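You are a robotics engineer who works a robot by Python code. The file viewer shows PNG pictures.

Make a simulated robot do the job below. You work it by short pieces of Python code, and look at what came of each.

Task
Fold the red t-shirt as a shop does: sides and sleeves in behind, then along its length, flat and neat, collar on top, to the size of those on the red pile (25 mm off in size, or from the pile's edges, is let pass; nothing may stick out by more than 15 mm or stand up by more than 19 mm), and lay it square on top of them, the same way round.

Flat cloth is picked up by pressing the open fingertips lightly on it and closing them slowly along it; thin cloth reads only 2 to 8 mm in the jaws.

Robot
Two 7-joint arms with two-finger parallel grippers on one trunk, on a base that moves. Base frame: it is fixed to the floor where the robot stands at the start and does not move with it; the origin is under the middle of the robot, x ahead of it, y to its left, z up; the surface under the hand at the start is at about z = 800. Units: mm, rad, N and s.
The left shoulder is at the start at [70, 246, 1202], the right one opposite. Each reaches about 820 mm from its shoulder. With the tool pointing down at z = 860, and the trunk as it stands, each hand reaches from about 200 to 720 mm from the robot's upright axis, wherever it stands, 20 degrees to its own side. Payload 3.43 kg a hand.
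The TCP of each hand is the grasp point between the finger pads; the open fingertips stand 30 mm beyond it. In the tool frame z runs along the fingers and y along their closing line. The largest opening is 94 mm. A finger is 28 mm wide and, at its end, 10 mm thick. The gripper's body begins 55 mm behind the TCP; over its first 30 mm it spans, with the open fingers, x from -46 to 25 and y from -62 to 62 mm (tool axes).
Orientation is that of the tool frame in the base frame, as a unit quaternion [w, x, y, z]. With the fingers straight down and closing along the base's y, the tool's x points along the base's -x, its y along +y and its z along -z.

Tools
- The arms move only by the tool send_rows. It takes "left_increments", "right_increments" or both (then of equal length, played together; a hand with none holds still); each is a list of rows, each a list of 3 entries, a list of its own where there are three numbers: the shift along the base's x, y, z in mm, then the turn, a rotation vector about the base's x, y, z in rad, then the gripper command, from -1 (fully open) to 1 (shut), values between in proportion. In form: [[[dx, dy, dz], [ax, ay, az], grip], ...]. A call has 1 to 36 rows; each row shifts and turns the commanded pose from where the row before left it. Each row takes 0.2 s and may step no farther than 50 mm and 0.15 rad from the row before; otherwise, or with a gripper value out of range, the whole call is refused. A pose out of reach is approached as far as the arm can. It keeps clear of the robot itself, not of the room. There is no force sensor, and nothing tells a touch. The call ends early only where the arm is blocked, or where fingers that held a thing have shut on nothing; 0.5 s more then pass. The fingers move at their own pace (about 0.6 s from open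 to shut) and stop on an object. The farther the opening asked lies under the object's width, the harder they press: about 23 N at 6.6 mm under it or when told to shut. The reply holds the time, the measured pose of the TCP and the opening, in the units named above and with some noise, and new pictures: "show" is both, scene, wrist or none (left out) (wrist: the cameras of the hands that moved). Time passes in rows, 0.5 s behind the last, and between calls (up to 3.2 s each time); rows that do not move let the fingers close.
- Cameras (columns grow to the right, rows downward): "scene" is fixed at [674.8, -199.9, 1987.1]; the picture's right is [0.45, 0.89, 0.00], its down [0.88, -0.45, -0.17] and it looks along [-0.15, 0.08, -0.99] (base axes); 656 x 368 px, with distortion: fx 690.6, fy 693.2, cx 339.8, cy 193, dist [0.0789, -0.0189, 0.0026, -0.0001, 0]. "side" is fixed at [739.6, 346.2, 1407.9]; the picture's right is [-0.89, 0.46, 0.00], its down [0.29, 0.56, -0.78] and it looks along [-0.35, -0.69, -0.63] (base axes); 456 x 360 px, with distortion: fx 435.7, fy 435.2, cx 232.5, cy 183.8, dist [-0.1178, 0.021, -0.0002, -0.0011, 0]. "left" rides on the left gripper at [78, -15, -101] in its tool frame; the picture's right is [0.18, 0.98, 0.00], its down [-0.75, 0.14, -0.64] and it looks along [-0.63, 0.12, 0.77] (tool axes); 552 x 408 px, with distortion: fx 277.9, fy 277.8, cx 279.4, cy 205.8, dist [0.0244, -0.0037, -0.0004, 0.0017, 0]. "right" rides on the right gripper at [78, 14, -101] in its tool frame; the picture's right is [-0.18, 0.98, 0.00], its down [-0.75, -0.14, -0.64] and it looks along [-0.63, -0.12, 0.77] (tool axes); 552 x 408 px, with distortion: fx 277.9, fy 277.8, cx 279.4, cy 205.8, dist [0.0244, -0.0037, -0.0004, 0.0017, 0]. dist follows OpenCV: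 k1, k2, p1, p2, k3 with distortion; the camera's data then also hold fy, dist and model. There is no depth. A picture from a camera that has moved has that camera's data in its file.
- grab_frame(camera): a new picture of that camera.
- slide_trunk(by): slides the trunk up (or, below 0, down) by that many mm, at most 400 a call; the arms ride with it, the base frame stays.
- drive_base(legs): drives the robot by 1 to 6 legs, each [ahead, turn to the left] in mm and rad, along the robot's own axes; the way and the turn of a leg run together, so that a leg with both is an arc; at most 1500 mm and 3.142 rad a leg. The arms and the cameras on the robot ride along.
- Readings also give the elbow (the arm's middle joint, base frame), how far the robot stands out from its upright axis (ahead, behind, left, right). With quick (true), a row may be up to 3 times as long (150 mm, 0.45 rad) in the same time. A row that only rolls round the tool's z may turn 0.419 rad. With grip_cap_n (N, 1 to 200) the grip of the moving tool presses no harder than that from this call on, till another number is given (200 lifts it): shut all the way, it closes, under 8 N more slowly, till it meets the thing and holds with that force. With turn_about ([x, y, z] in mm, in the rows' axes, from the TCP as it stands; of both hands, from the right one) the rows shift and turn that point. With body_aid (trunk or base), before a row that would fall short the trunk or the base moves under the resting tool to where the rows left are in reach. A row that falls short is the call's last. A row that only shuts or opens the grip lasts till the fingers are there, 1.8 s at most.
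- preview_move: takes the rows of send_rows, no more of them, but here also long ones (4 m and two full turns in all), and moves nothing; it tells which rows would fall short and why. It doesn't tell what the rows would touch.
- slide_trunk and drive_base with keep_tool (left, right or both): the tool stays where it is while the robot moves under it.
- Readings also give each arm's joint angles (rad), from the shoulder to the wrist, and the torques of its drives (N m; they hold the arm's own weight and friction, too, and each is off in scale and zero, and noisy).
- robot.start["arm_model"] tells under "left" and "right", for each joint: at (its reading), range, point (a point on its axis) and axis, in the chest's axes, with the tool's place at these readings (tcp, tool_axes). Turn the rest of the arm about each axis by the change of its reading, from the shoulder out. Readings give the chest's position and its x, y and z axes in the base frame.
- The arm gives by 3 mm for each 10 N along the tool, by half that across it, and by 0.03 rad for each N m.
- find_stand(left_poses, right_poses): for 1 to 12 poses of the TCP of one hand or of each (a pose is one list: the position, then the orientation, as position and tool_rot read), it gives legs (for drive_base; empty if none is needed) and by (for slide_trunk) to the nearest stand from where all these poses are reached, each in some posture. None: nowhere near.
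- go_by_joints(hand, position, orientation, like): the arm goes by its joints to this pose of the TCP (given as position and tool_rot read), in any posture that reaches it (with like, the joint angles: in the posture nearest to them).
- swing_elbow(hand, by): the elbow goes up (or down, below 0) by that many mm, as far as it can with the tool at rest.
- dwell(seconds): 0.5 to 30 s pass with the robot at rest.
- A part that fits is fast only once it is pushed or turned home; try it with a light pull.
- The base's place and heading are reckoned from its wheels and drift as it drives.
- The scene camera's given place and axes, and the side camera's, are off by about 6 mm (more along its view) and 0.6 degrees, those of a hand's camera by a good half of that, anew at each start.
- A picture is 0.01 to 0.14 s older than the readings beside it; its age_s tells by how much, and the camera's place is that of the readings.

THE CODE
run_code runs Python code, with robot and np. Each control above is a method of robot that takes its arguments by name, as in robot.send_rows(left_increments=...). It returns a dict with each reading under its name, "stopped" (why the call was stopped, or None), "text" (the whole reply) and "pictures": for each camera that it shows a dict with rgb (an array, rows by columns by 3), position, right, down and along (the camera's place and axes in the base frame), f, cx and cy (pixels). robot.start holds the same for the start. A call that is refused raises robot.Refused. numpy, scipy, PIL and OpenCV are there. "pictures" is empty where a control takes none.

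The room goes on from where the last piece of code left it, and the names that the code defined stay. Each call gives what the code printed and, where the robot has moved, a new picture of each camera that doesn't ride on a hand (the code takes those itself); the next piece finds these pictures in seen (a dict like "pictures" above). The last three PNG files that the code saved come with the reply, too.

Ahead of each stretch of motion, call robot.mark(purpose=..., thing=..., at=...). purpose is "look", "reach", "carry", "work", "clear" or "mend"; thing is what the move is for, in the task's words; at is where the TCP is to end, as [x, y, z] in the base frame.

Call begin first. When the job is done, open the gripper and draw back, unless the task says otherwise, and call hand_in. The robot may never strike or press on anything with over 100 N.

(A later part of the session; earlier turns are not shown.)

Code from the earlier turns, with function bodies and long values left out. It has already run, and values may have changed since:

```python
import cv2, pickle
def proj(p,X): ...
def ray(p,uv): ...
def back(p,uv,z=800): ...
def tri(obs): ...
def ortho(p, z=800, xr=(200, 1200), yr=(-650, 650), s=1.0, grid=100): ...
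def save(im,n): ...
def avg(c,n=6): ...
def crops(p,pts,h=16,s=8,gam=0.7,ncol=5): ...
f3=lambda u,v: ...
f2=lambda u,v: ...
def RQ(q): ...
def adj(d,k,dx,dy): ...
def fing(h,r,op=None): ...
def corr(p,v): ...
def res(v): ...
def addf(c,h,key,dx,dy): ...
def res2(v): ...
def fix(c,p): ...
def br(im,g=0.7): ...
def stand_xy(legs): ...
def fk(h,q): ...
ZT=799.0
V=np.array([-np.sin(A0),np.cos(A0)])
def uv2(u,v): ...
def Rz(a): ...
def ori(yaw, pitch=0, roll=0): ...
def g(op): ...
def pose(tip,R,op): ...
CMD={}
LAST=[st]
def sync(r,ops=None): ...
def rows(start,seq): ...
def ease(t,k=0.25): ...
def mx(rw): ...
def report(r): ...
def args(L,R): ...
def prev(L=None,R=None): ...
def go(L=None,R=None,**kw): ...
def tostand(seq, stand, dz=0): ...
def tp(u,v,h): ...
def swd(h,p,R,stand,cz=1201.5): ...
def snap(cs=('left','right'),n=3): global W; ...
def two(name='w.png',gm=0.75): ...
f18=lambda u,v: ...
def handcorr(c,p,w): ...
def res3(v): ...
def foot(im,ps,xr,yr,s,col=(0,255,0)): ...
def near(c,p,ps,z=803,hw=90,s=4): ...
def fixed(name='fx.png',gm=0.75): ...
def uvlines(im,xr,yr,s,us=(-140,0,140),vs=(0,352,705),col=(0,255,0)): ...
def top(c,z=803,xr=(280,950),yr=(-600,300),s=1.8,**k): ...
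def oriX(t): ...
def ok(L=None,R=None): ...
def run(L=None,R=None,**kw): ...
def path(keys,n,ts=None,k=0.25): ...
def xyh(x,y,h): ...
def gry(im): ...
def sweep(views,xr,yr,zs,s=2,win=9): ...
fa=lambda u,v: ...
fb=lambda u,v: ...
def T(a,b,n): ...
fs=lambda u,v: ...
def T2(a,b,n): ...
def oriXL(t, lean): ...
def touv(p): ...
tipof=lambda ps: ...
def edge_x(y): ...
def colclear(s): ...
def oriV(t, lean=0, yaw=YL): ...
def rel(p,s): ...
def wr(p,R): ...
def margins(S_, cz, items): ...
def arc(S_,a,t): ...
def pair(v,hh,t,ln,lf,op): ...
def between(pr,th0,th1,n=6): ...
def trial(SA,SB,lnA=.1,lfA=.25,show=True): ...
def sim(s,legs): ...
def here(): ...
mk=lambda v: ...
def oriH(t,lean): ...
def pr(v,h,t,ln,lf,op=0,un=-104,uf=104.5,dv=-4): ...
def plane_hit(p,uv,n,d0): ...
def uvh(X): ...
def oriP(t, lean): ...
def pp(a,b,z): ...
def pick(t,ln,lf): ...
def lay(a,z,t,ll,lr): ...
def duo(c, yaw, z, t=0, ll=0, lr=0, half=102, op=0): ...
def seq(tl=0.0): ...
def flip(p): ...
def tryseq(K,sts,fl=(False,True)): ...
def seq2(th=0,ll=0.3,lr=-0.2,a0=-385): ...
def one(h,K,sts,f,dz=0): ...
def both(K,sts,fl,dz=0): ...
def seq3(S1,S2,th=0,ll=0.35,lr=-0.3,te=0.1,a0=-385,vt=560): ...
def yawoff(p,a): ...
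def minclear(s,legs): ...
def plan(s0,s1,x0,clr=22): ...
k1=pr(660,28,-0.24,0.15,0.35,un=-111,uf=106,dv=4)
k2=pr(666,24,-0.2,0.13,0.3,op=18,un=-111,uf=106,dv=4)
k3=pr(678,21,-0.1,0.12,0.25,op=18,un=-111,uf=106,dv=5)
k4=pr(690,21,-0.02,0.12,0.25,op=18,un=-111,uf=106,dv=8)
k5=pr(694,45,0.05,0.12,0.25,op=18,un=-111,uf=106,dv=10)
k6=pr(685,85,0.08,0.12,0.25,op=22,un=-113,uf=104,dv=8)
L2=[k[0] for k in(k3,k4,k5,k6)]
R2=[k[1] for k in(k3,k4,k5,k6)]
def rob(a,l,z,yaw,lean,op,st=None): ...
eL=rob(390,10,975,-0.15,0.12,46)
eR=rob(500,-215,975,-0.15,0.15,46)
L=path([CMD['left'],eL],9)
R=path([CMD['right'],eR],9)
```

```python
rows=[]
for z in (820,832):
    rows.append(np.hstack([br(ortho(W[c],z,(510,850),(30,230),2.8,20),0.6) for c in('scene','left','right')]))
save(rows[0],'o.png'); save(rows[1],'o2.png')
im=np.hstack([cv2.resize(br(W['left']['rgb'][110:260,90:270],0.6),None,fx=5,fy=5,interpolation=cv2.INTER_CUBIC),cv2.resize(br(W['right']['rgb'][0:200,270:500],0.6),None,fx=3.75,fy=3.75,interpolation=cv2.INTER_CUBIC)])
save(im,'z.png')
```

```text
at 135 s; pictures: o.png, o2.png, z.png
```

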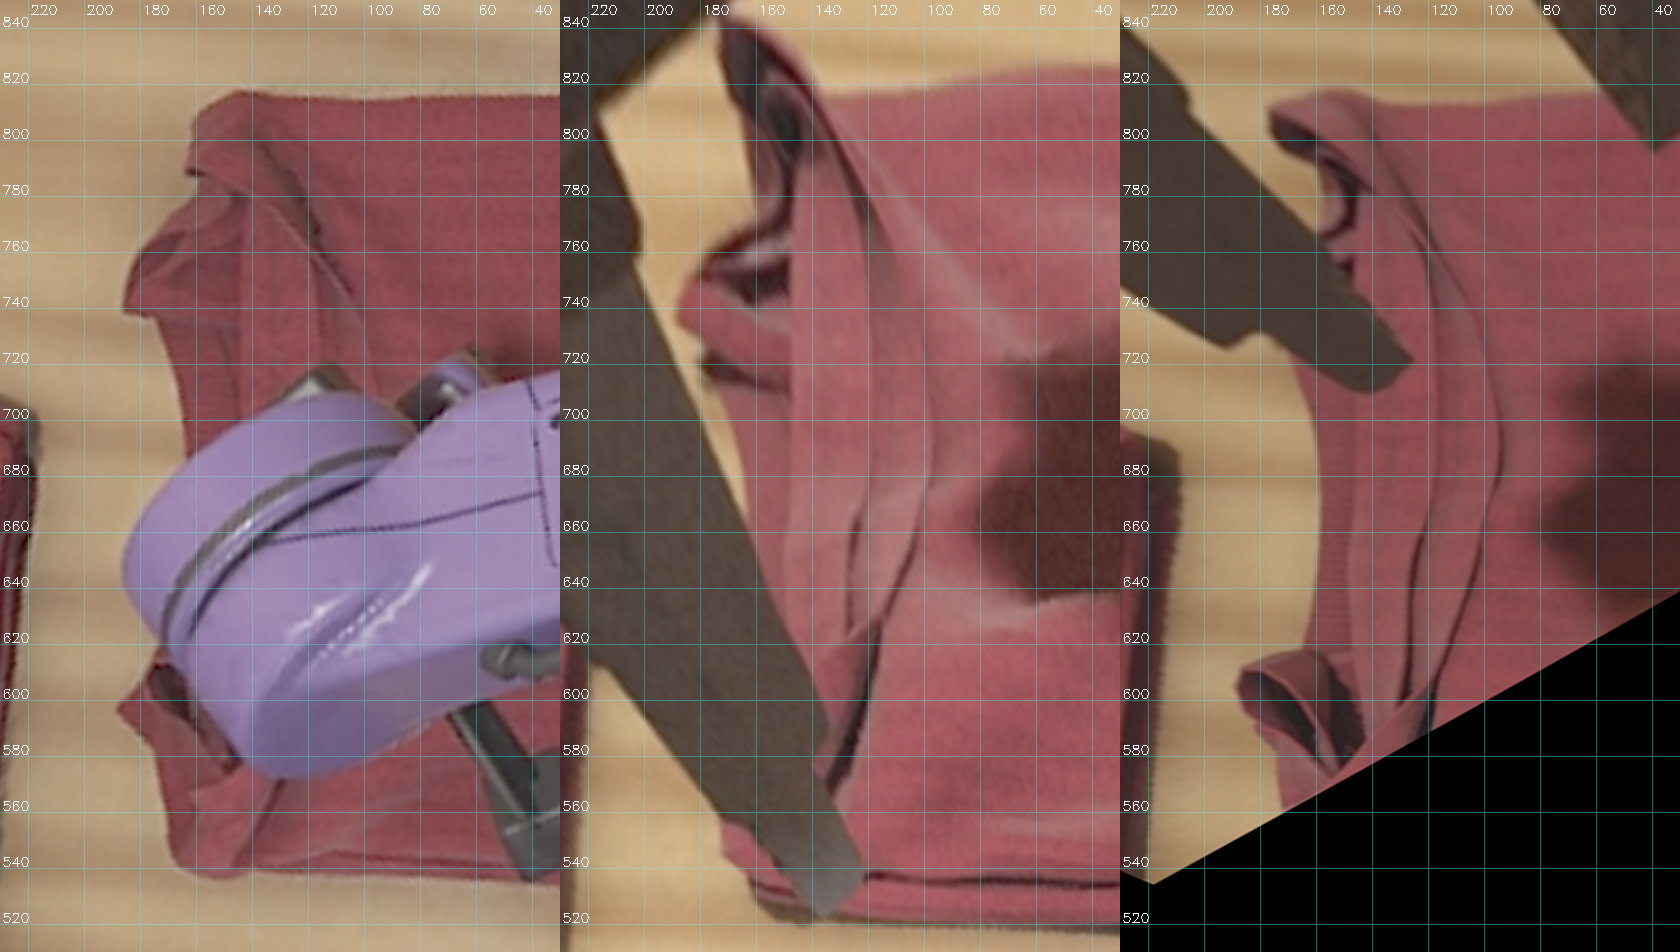

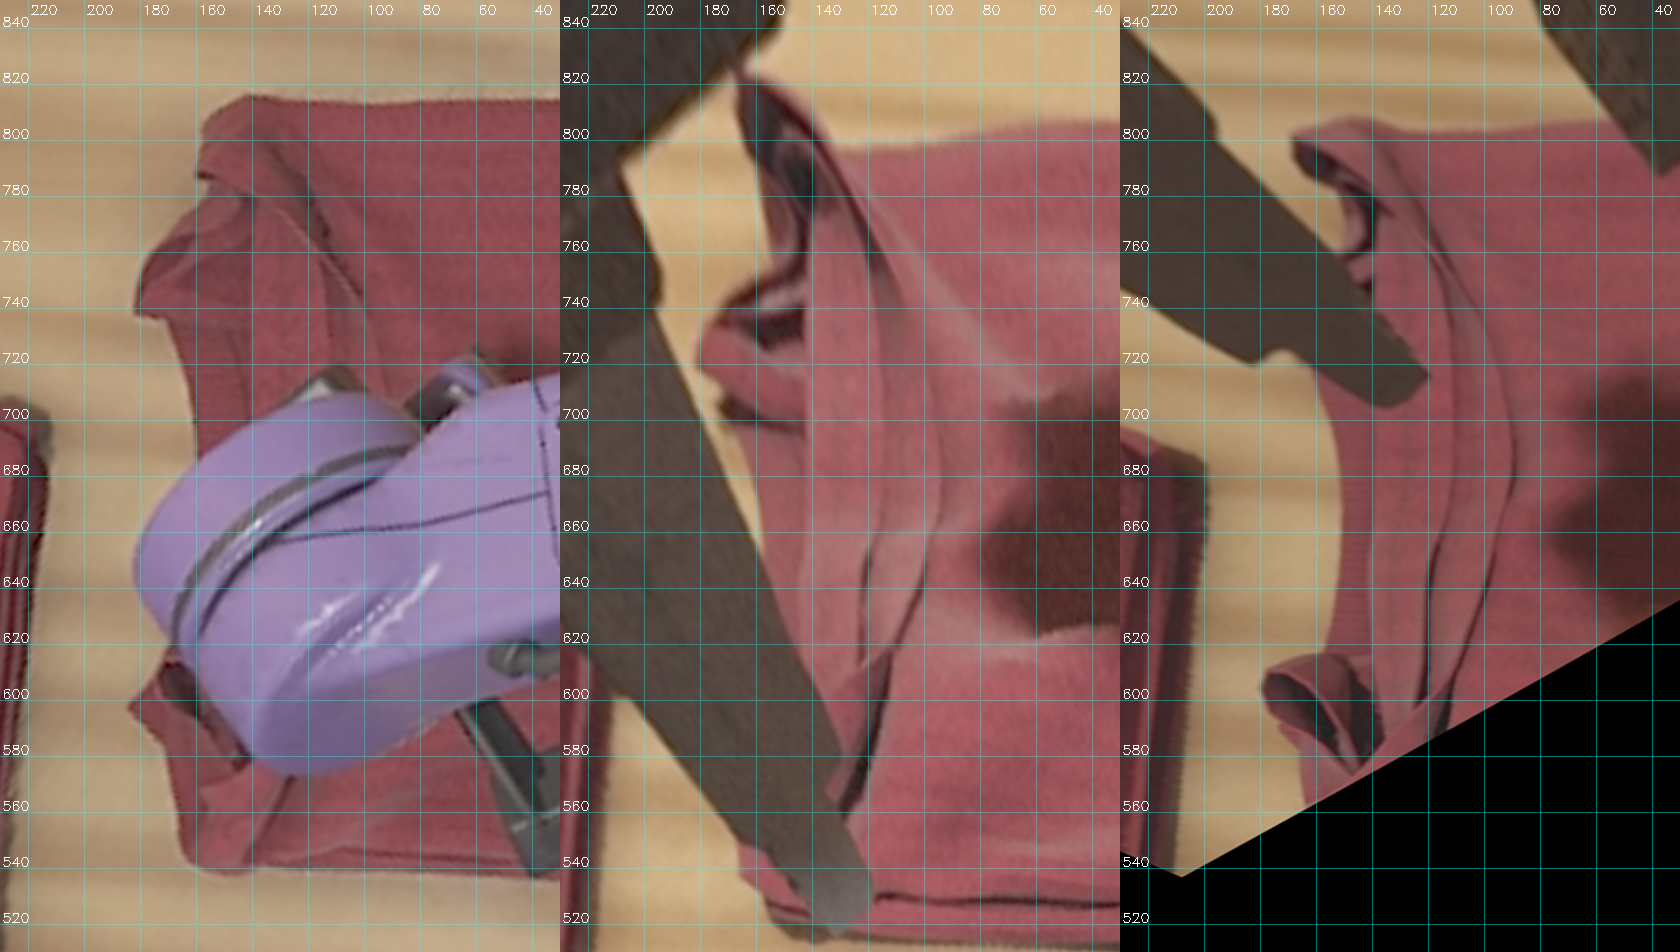

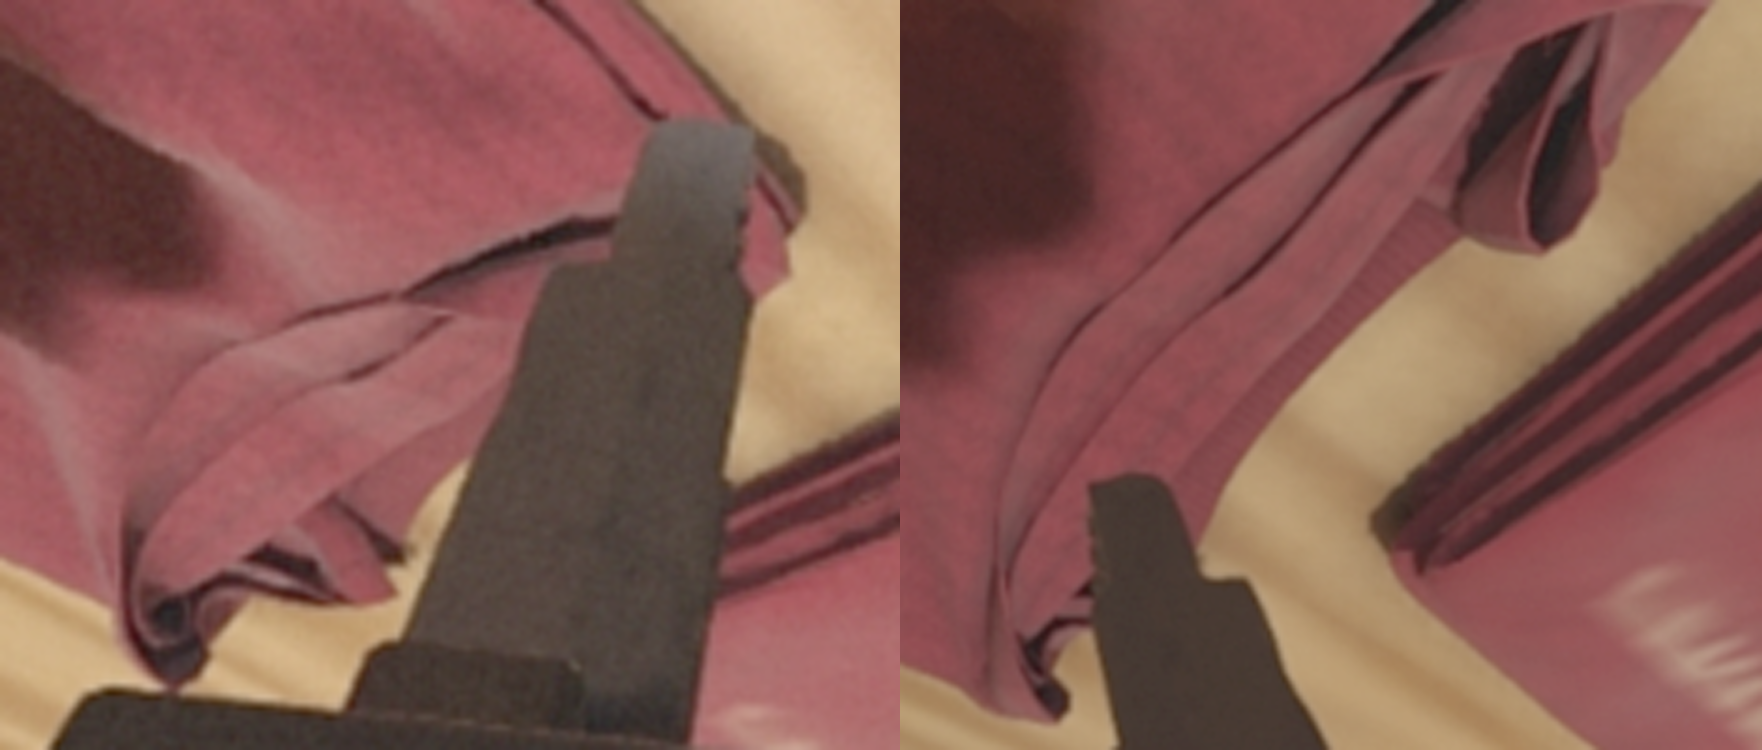

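```python
cL=np.array([590.,94.]); cR=np.array([750.,82.])
RL=oriV(0.015,0.18); RR=oriV(0.015,-0.03)
def hp(c,dv,h,R,op): return pose(np.r_[c+dv*V,ZT+h],R,op)
L=path([CMD['left'],hp(cL,-3,62,RL,12),hp(cL,0,18.5,RL,12)],12,ts=[0,0.72,1]); R=path([CMD['right'],hp(cR,-3,62,RR,12),hp(cR,0,16.8,RR,12)],12,ts=[0,0.72,1])
ops=[12,20,32,45,58,71,84,94,94]
L2=[hp(cL,(o-12)/2,18.5+(o-12)*0.0075,RL,o) for o in ops]; R2=[hp(cR,(o-12)/2,16.8+(o-12)*0.0075,RR,o) for o in ops]
prev(L+L2,R+R2)
robot.mark(purpose='mend',thing='red t-shirt',at=[float(x) for x in np.round(L2[-1][0])])
r=run(L,R)
snap(('left','right'),3); two('w.png',0.6)
save(np.hstack([near('left',W['left'],CMD['left'],820,90,4),near('right',W['right'],CMD['right'],820,90,4)]),'o.png')
```

```text
Traceback (most recent call last):
  File "code84", line 7, in <module>
    prev(L+L2,R+R2)
    ~~~~^^^^^^^^^^^
  File "code8", line 45, in prev
    a=args(L,R); print({k:mx(v) for k,v in a.items()},robot.preview_move(**a)['text'])
  File "code8", line 41, in args
    if L: a['left_increments']=rows(CMD['left'],L)
                               ~~~~^^^^^^^^^^^^^^^
TypeError: 'list' object is not callable
at 135 s; pictures: none, as the robot has not moved
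```

```python
def rows(start,seq):
    out=[];p,R,_=start
    for q,S_,op in seq:
        out.append([(q-p).tolist(),(S_*R.inv()).as_rotvec().tolist(),g(op)]); p,R=q,S_
    return out
prev(L+L2,R+R2)
robot.mark(purpose='mend',thing='red t-shirt',at=[float(x) for x in np.round(L2[-1][0])])
r=run(L,R)
snap(('left','right'),3); two('w.png',0.6)
save(np.hstack([near('left',W['left'],CMD['left'],820,90,4),near('right',W['right'],CMD['right'],820,90,4)]),'o.png')
```

```text
{'left_increments': (np.float64(37.1), np.float64(0.16)), 'right_increments': (np.float64(25.6), np.float64(0.164))} every row is in reach
{'left_increments': (np.float64(37.1), np.float64(0.16)), 'right_increments': (np.float64(25.6), np.float64(0.164))} every row is in reach
Traceback (most recent call last):
  File "code86", line 8, in <module>
    r=run(L,R)
  File "code22", line 8, in run
    assert ok(L,R),'not sent'
           ~~^^^^^
AssertionError: not sent
at 135 s; pictures: scene, side
```

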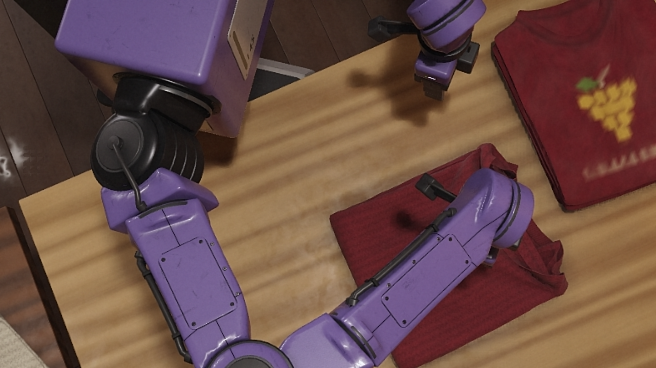

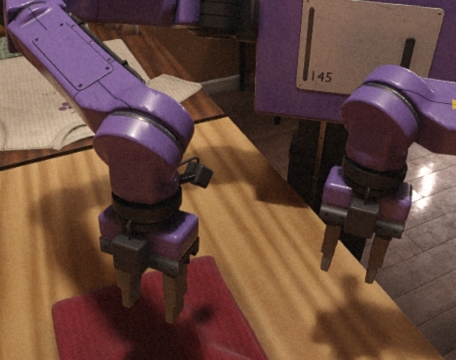

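```python
L=path([CMD['left'],hp(cL,-3,62,RL,12),hp(cL,0,18.5,RL,12)],14,ts=[0,0.72,1]); R=path([CMD['right'],hp(cR,-3,62,RR,12),hp(cR,0,16.8,RR,12)],14,ts=[0,0.72,1])
robot.mark(purpose='mend',thing='red t-shirt',at=[float(x) for x in np.round(L2[-1][0])])
r=run(L,R)
snap(('left','right'),3); two('w.png',0.6)
save(np.hstack([near('left',W['left'],CMD['left'],820,90,4),near('right',W['right'],CMD['right'],820,90,4)]),'o.png')
```

```text
t 138.5 stopped None base [185.1, -202.3, 0.86] chest [185.7, -200.8, 1200.6]
left [584.6, 93.4, 846.9] err [-0.  -0.4 -0.1] roterr [-0.003  0.002  0.002] open 9.6 q [1.164, 0.017, 1.574, 1.264, -1.588, -1.529, 0.827] tau [13.34, -2.48, 6.99, 2.14, -0.06, -0.02, 0.06] elb [237.0, 199.0, 1086.0]
right [750.7, 81.3, 845.7] err [-0.2 -0.2 -0.1] roterr [-0.004 -0.002  0.003] open 11.9 q [1.592, 0.614, 1.026, 1.262, -0.997, -1.248, 1.829] tau [17.18, 0.2, 6.67, -1.4, 0.13, -0.03, 0.02] elb [693.0, -212.0, 1191.0]
at 139 s; pictures: scene, side, w.png, o.png
```

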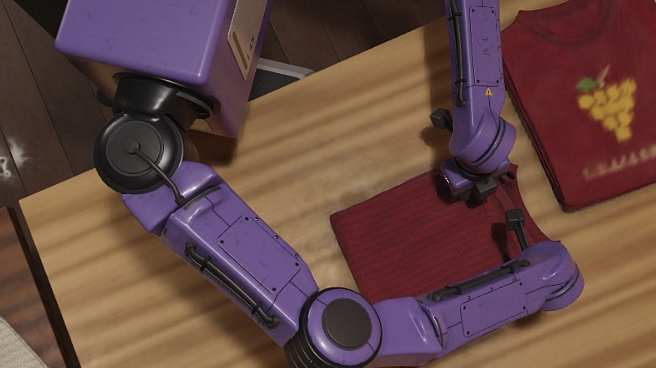

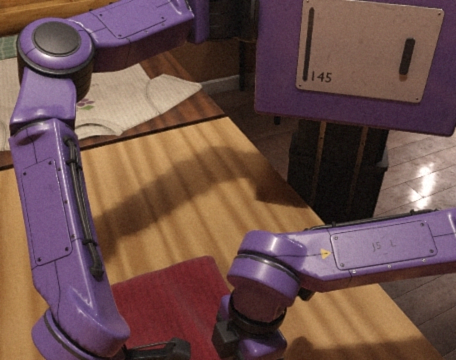

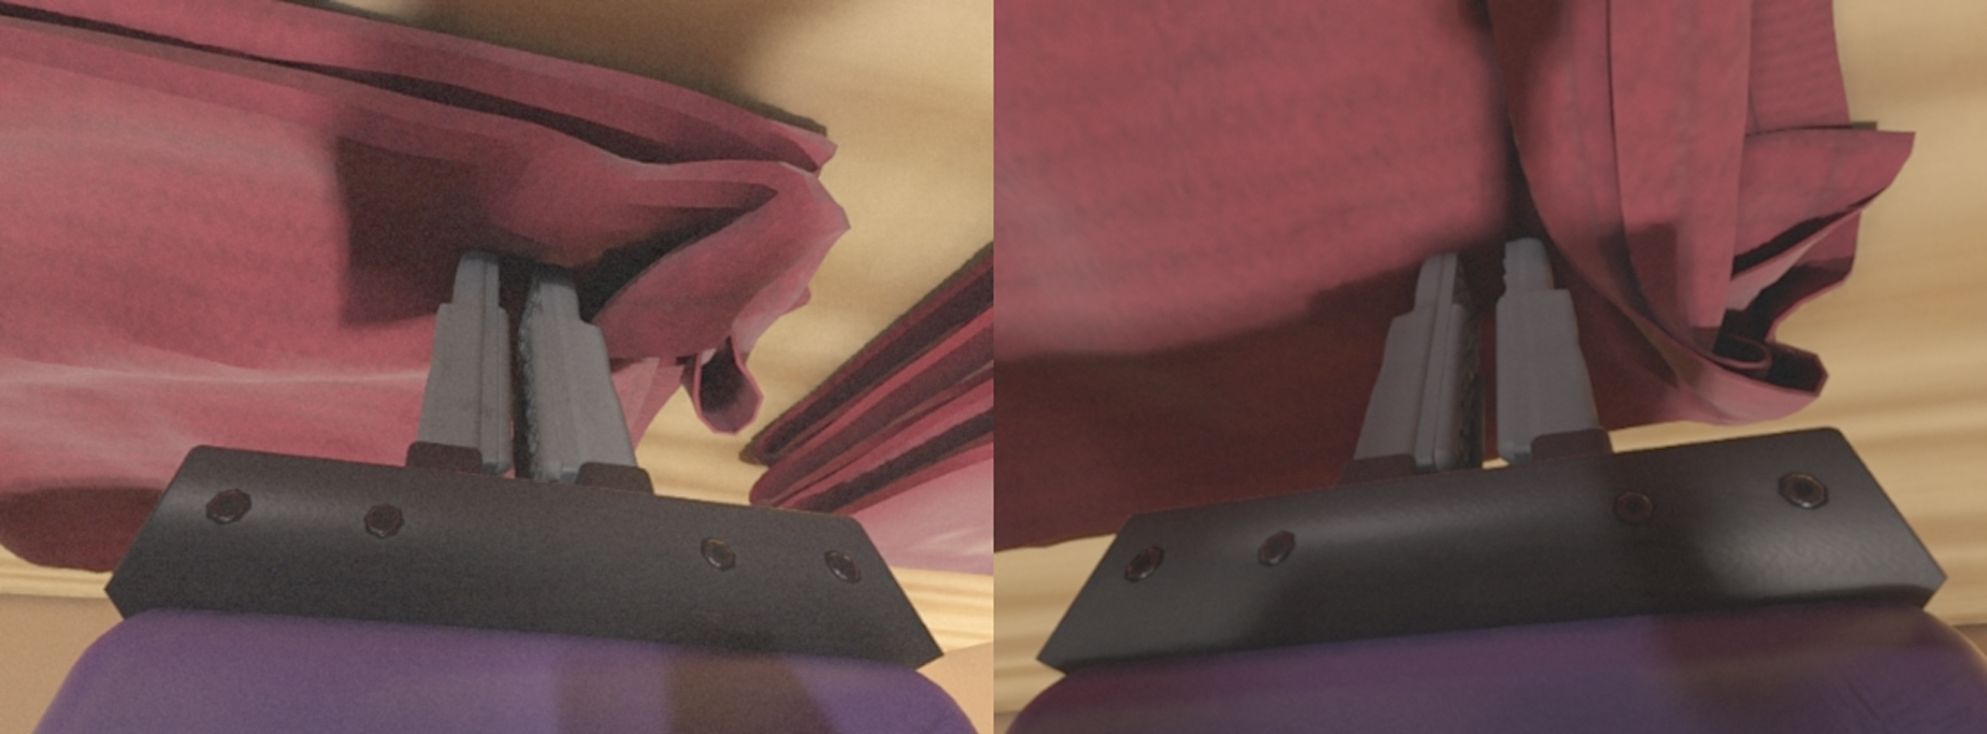

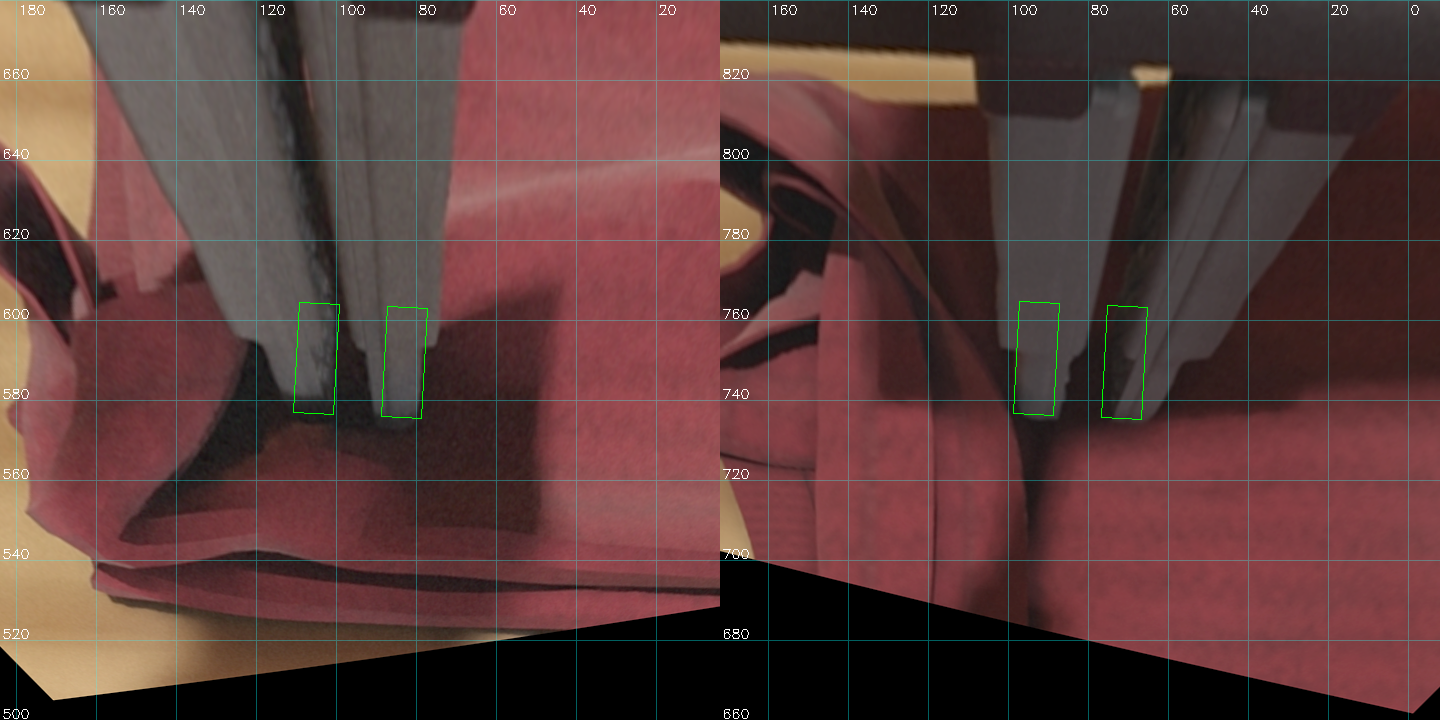

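```python
L2=[hp(cL,(o-12)/2,17.8+(o-12)*0.0075,RL,o) for o in ops]; R2=[hp(cR,(o-12)/2,15.8+(o-12)*0.0075,RR,o) for o in ops]
L3=[hp(cL,44,30,RL,94),hp(cL,44,60,RL,94),hp(cL+[-15,0],40,95,oriV(0.015,0.18,0.06),88)]; R3=[hp(cR,45,28,RR,94),hp(cR,45,58,RR,94),hp(cR+[-5,0],38,95,oriV(0.015,0.0,0.06),88)]
r=run(L2+L3,R2+R3)
snap(('left','right','scene'),3); two('w.png',0.6)
save(np.hstack([br(ortho(W[c],818,(510,850),(30,230),2.8,20),0.6) for c in('scene','left','right')]),'o.png')
```

```text
t 145.8 stopped None base [185.1, -202.3, 0.86] chest [185.5, -200.7, 1200.1]
left [571.0, 133.8, 923.9] err [-0.5  0.6  0.4] roterr [-0.004  0.001 -0.003] open 88.1 q [1.29, 0.143, 1.649, 1.412, -1.429, -1.684, 0.974] tau [15.04, -1.69, 8.51, 1.85, -0.02, 0.05, 0.02] elb [218.0, 233.0, 1122.0]
right [746.6, 119.9, 924.5] err [-0.2  0.4  0.5] roterr [-0.003 -0.001  0.002] open 87.8 q [1.698, 0.553, 1.094, 1.23, -0.906, -1.44, 1.82] tau [17.16, -0.86, 7.0, -2.41, 0.13, 0.01, 0.06] elb [686.0, -195.0, 1220.0]
at 146 s; pictures: scene, side, w.png, o.png
```

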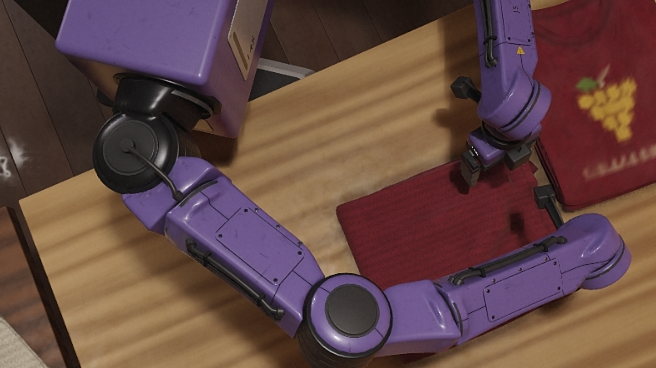

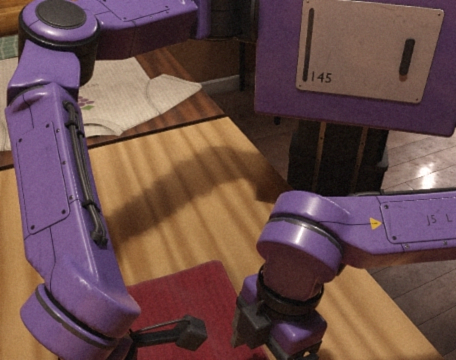

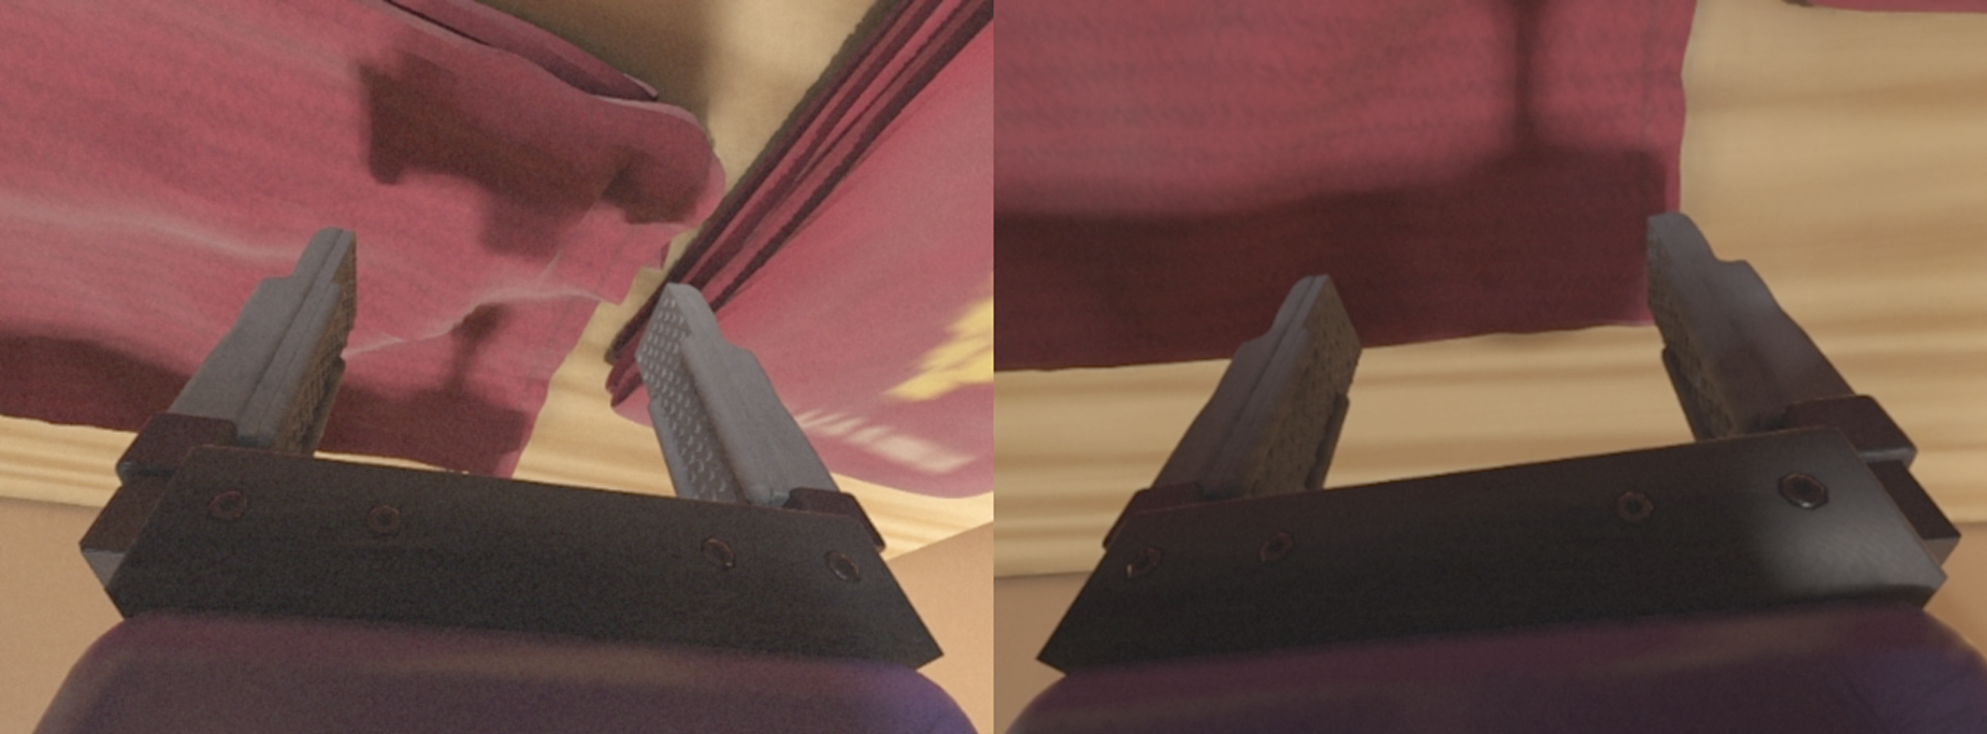

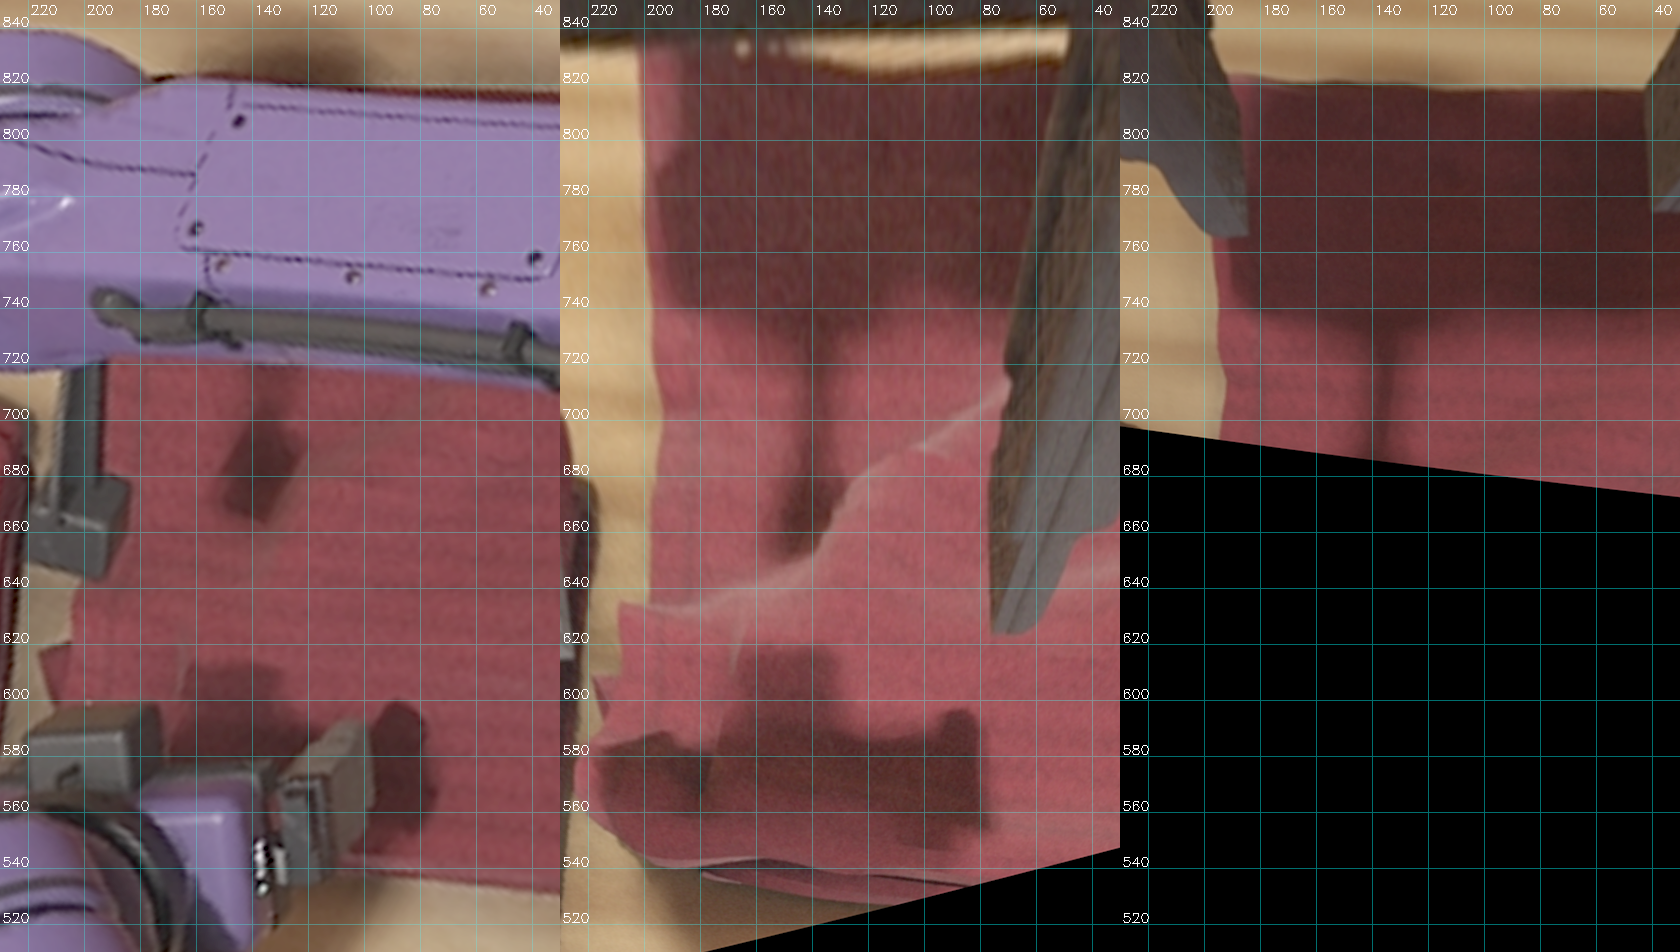

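```python
eL=rob(390,10,975,-0.15,0.12,46); eR=rob(470,-255,975,-0.15,0.15,46)
L=path([CMD['left'],eL],8); R=path([CMD['right'],eR],8)
robot.mark(purpose='clear',thing='red t-shirt',at=[float(x) for x in np.round(L[-1][0])])
r=run(L,R)
snap(('left','right','side','scene'),4)
two('w.png',0.65)
save(np.hstack([top(c,818,(480,860),(-200,260),1.35) for c in('scene','left','right')]),'o.png')
save(cv2.resize(br(W['scene']['rgb'][100:368,280:640]),None,fx=4,fy=4,interpolation=cv2.INTER_CUBIC),'scene.png')
```

```text
t 148.1 stopped None base [185.1, -202.3, 0.86] chest [185.6, -200.6, 1200.5]
left [428.7, 99.2, 1004.7] err [-0.9  0.2 -0.1] roterr [0.    0.    0.002] open 45.2 q [1.564, 0.464, 1.555, 2.059, -1.107, -1.871, 2.046] tau [12.76, 0.08, 8.36, -0.17, 0.02, -0.09, 0.01] elb [144.0, 287.0, 1198.0]
right [681.0, -13.6, 1004.6] err [-1.   0.2 -0.1] roterr [ 0.004 -0.     0.001] open 44.9 q [2.004, 1.114, 1.07, 2.093, -1.14, -1.562, 1.562] tau [11.41, -2.73, 7.56, -0.8, -0.03, -0.02, 0.1] elb [700.0, -361.0, 1251.0]
at 148 s; pictures: scene, side, w.png, o.png, scene.png
```

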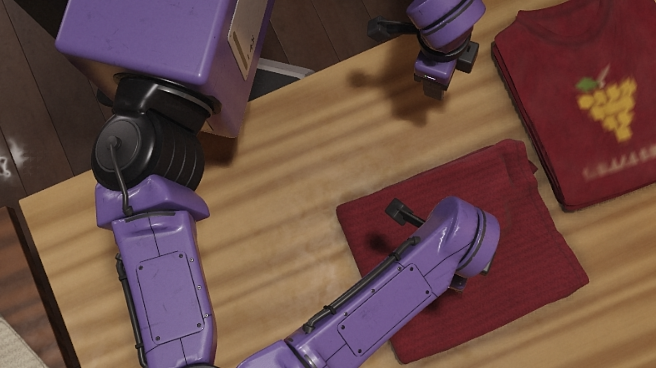

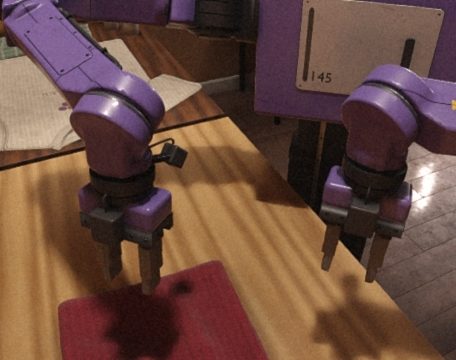

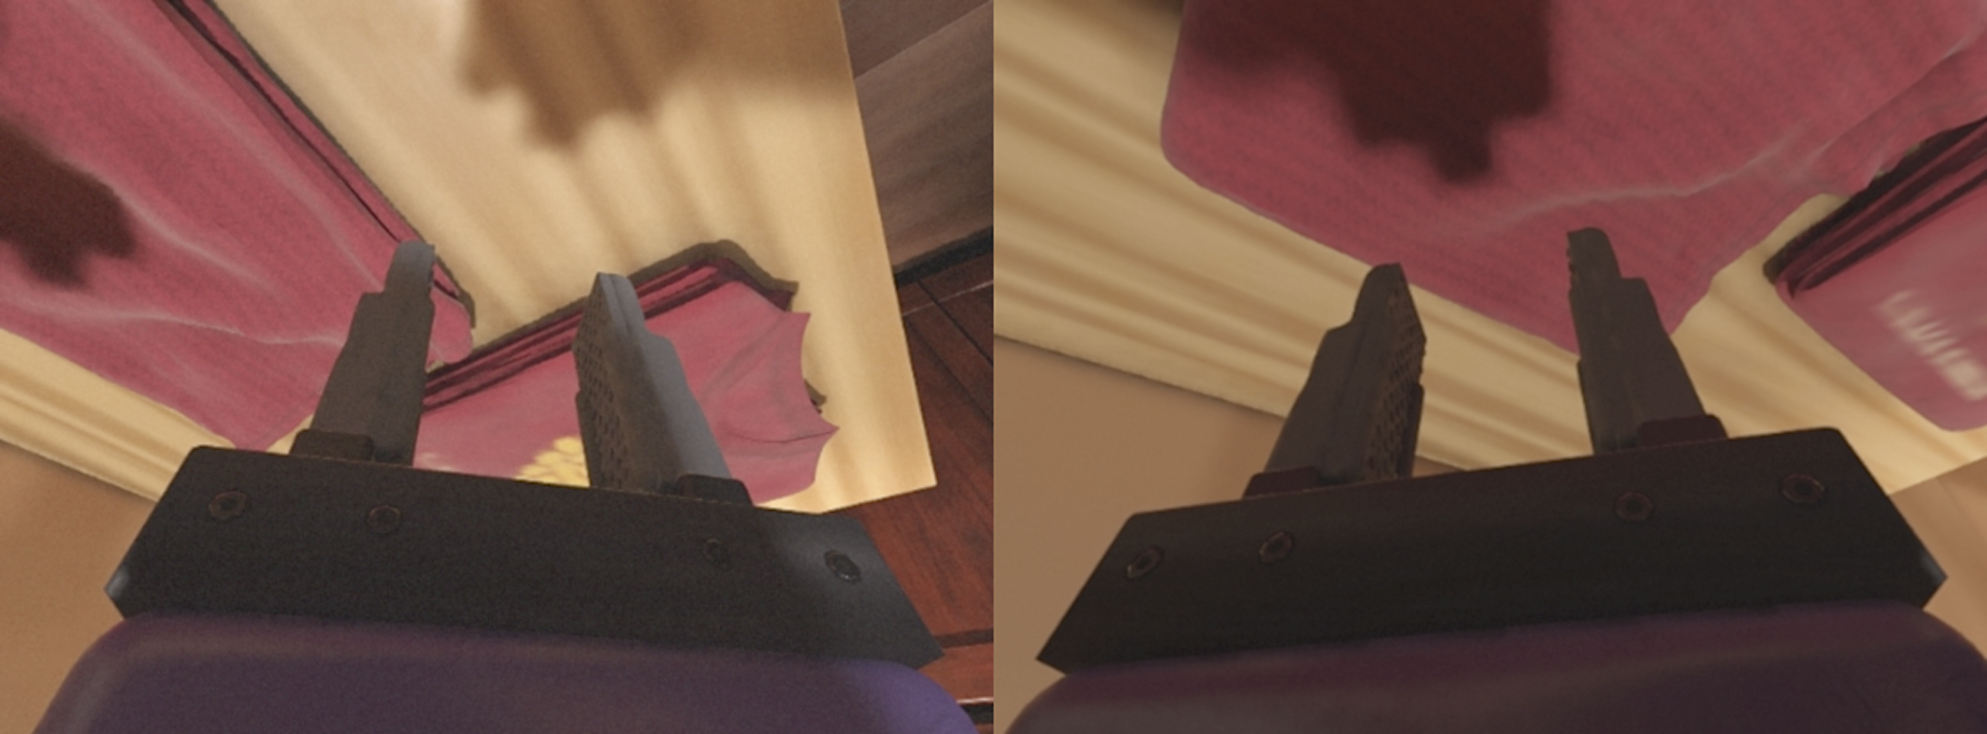

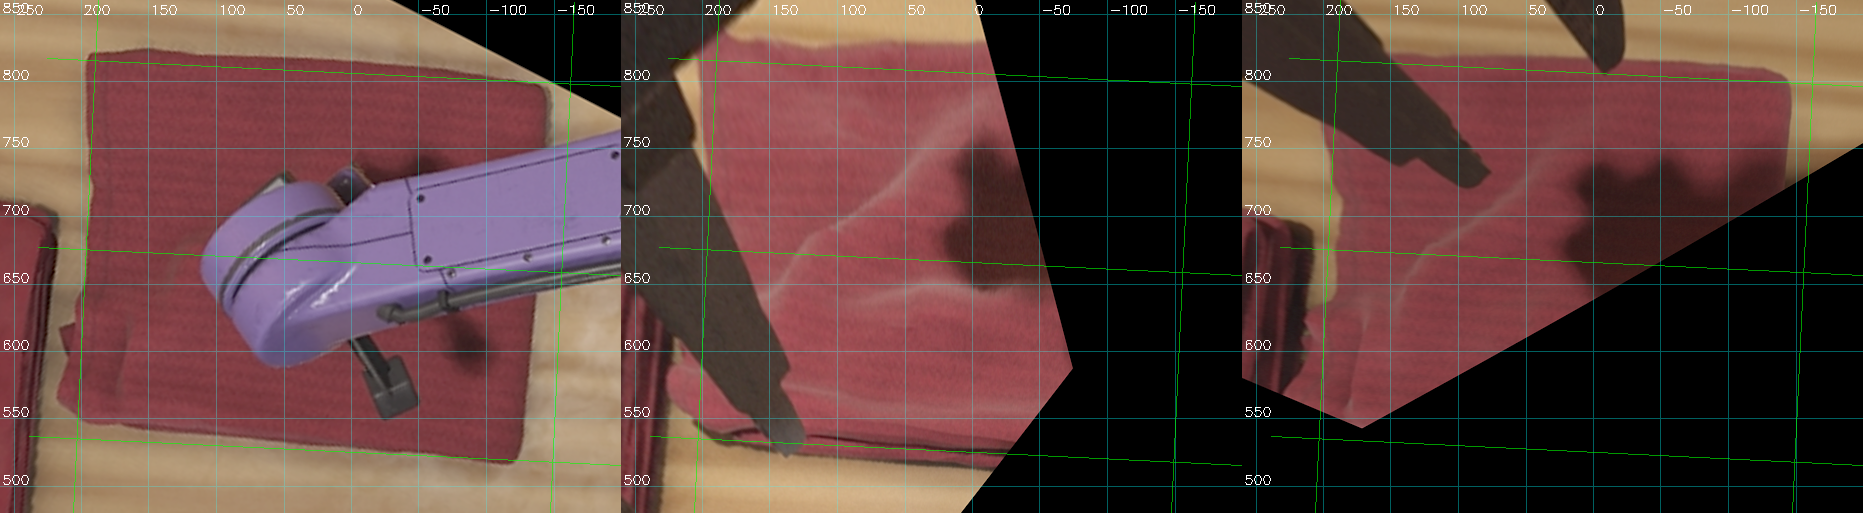

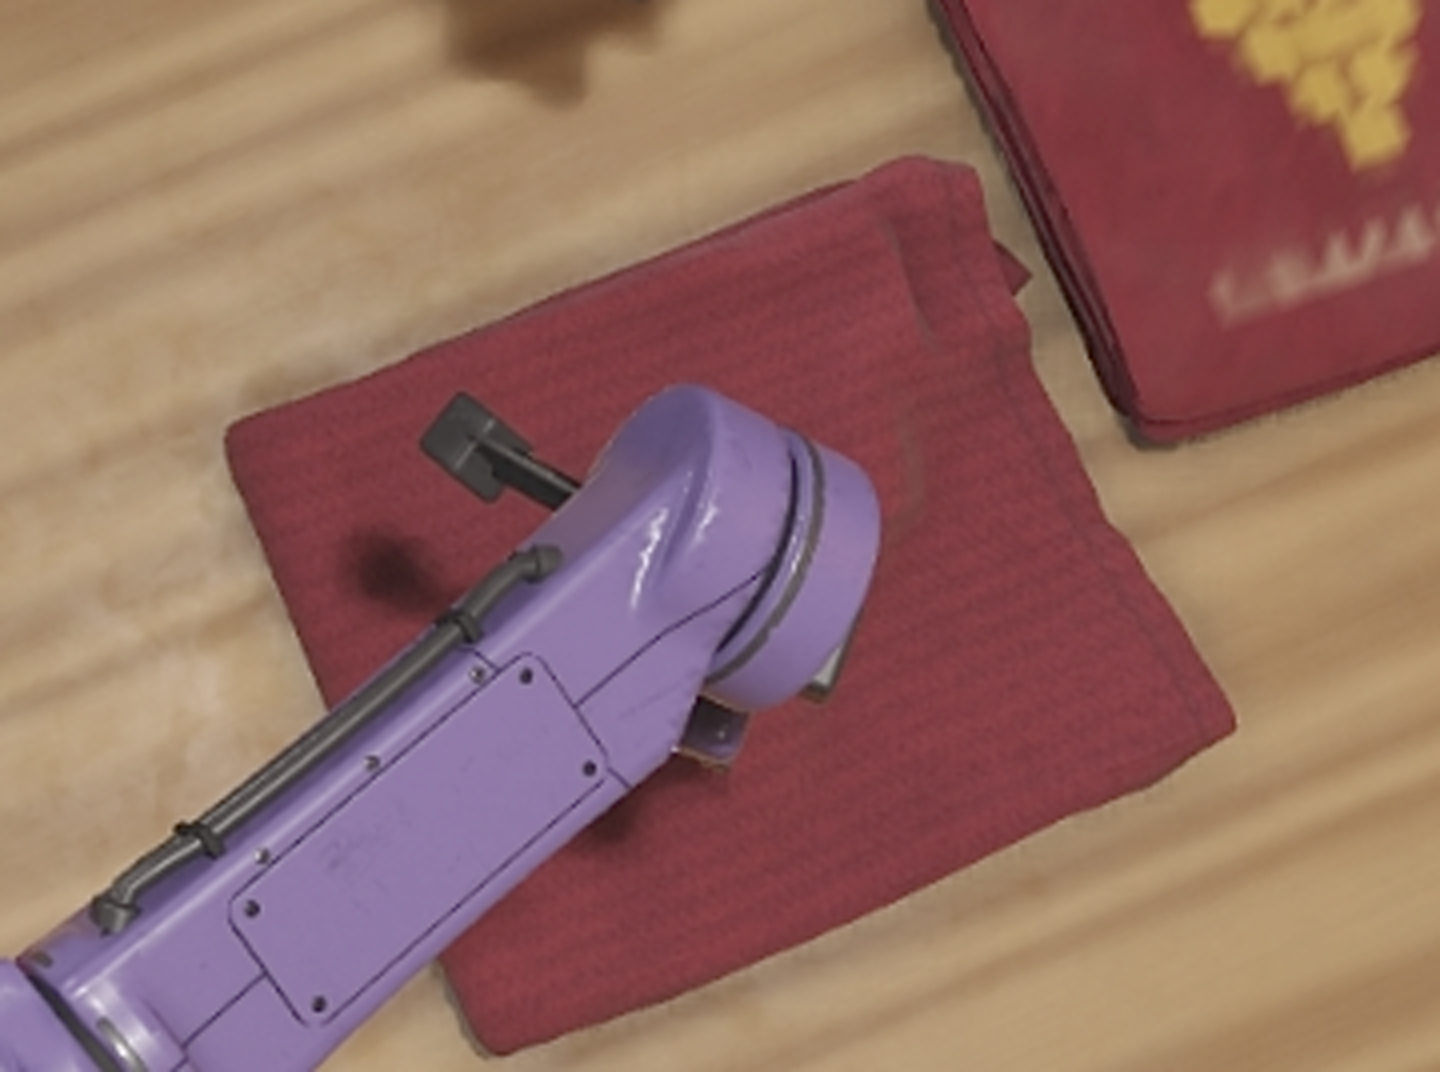

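```python
S1=np.array([232,215,-0.4])
def mk(x): return [[-112,-0.15],[0,x[0]],[x[1],0],[x[2],x[3]]]
from scipy.optimize import least_squares
def res(x):
    s=sim(here(),mk(x)[:3]); return np.r_[(sim(here(),mk(x))-S1)*[1,1,100],s[0]-130]
o=least_squares(res,[0.8,430,140,-1.9]); legs=[[round(float(a),1),round(float(t),3)] for a,t in mk(o.x)]
print(legs,minclear(here(),legs)); s=here()
for l in legs: print(round(minclear(s,[l])),end=' '); s=sim(s,[l]); print(s.round(2))
# sweep of the hands
s=here(); ym=0
for a,t in legs:
    for f_ in np.linspace(0,1,15):
        q=sim(s,[[a*f_,t*f_]]); ym=max(ym,tipof(rob(470,-255,975,0,0,0,q))[1],tipof(rob(390,10,975,0,0,0,q))[1])
    s=sim(s,[[a,t]])
print(ym,tipof(rob(470,-255,975,0,0,0,s)),tipof(rob(390,10,975,0,0,0,s)))
```

```text
[[-112.0, -0.15], [0.0, 0.806], [431.7, 0.0], [140.8, -1.916]] 28.116471833380587
28 [ 106.45 -279.69    0.71]
37 [ 106.45 -279.69    1.52]
34 [130.09 151.36   1.52]
44 [232.08 215.02  -0.4 ]
606.6903033939534 [ 565.68059139 -202.87464326  975.        ] [595.19157258  72.35998754 975.        ]
at 148 s; pictures: none, as the robot has not moved
```

```python
robot.mark(purpose='reach',thing='red t-shirt',at=[560,-95,850])
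r=robot.drive_base(legs=legs)
LAST.append(r); sync(r); report(r); print(r['text'][:400] if r['stopped'] else '', colclear(here()))
snap(('left','right','side','scene'),4)
two('w.png',0.65)
save(np.hstack([top(c,818,(480,860),(-200,260),1.35) for c in('scene','left','right')]),'o.png')
save(cv2.resize(br(W['scene']['rgb']),None,fx=2.5,fy=2.5,interpolation=cv2.INTER_CUBIC),'scene.png')
```

```text
t 158.5 stopped None base [224.6, 216.8, -0.397] chest [224.6, 217.5, 1200.5]
left [585.1, 78.7, 1004.4] err [0. 0. 0.] roterr [0. 0. 0.] open 45.2 q [1.573, 0.461, 1.548, 2.056, -1.105, -1.864, 2.042] tau [12.87, 1.05, 8.56, 0.38, -0.04, 0.04, 0.01] elb [674.0, 407.9, 1200.0]
right [556.0, -196.4, 1004.5] err [0. 0. 0.] roterr [0. 0. 0.] open 44.9 q [2.009, 1.112, 1.063, 2.089, -1.136, -1.562, 1.56] tau [11.19, -3.38, 7.62, -0.93, 0.0, -0.03, 0.06] elb [231.0, -321.0, 1252.0]
 73.97446647315934
at 159 s; pictures: scene, side, w.png, o.png, scene.png
```

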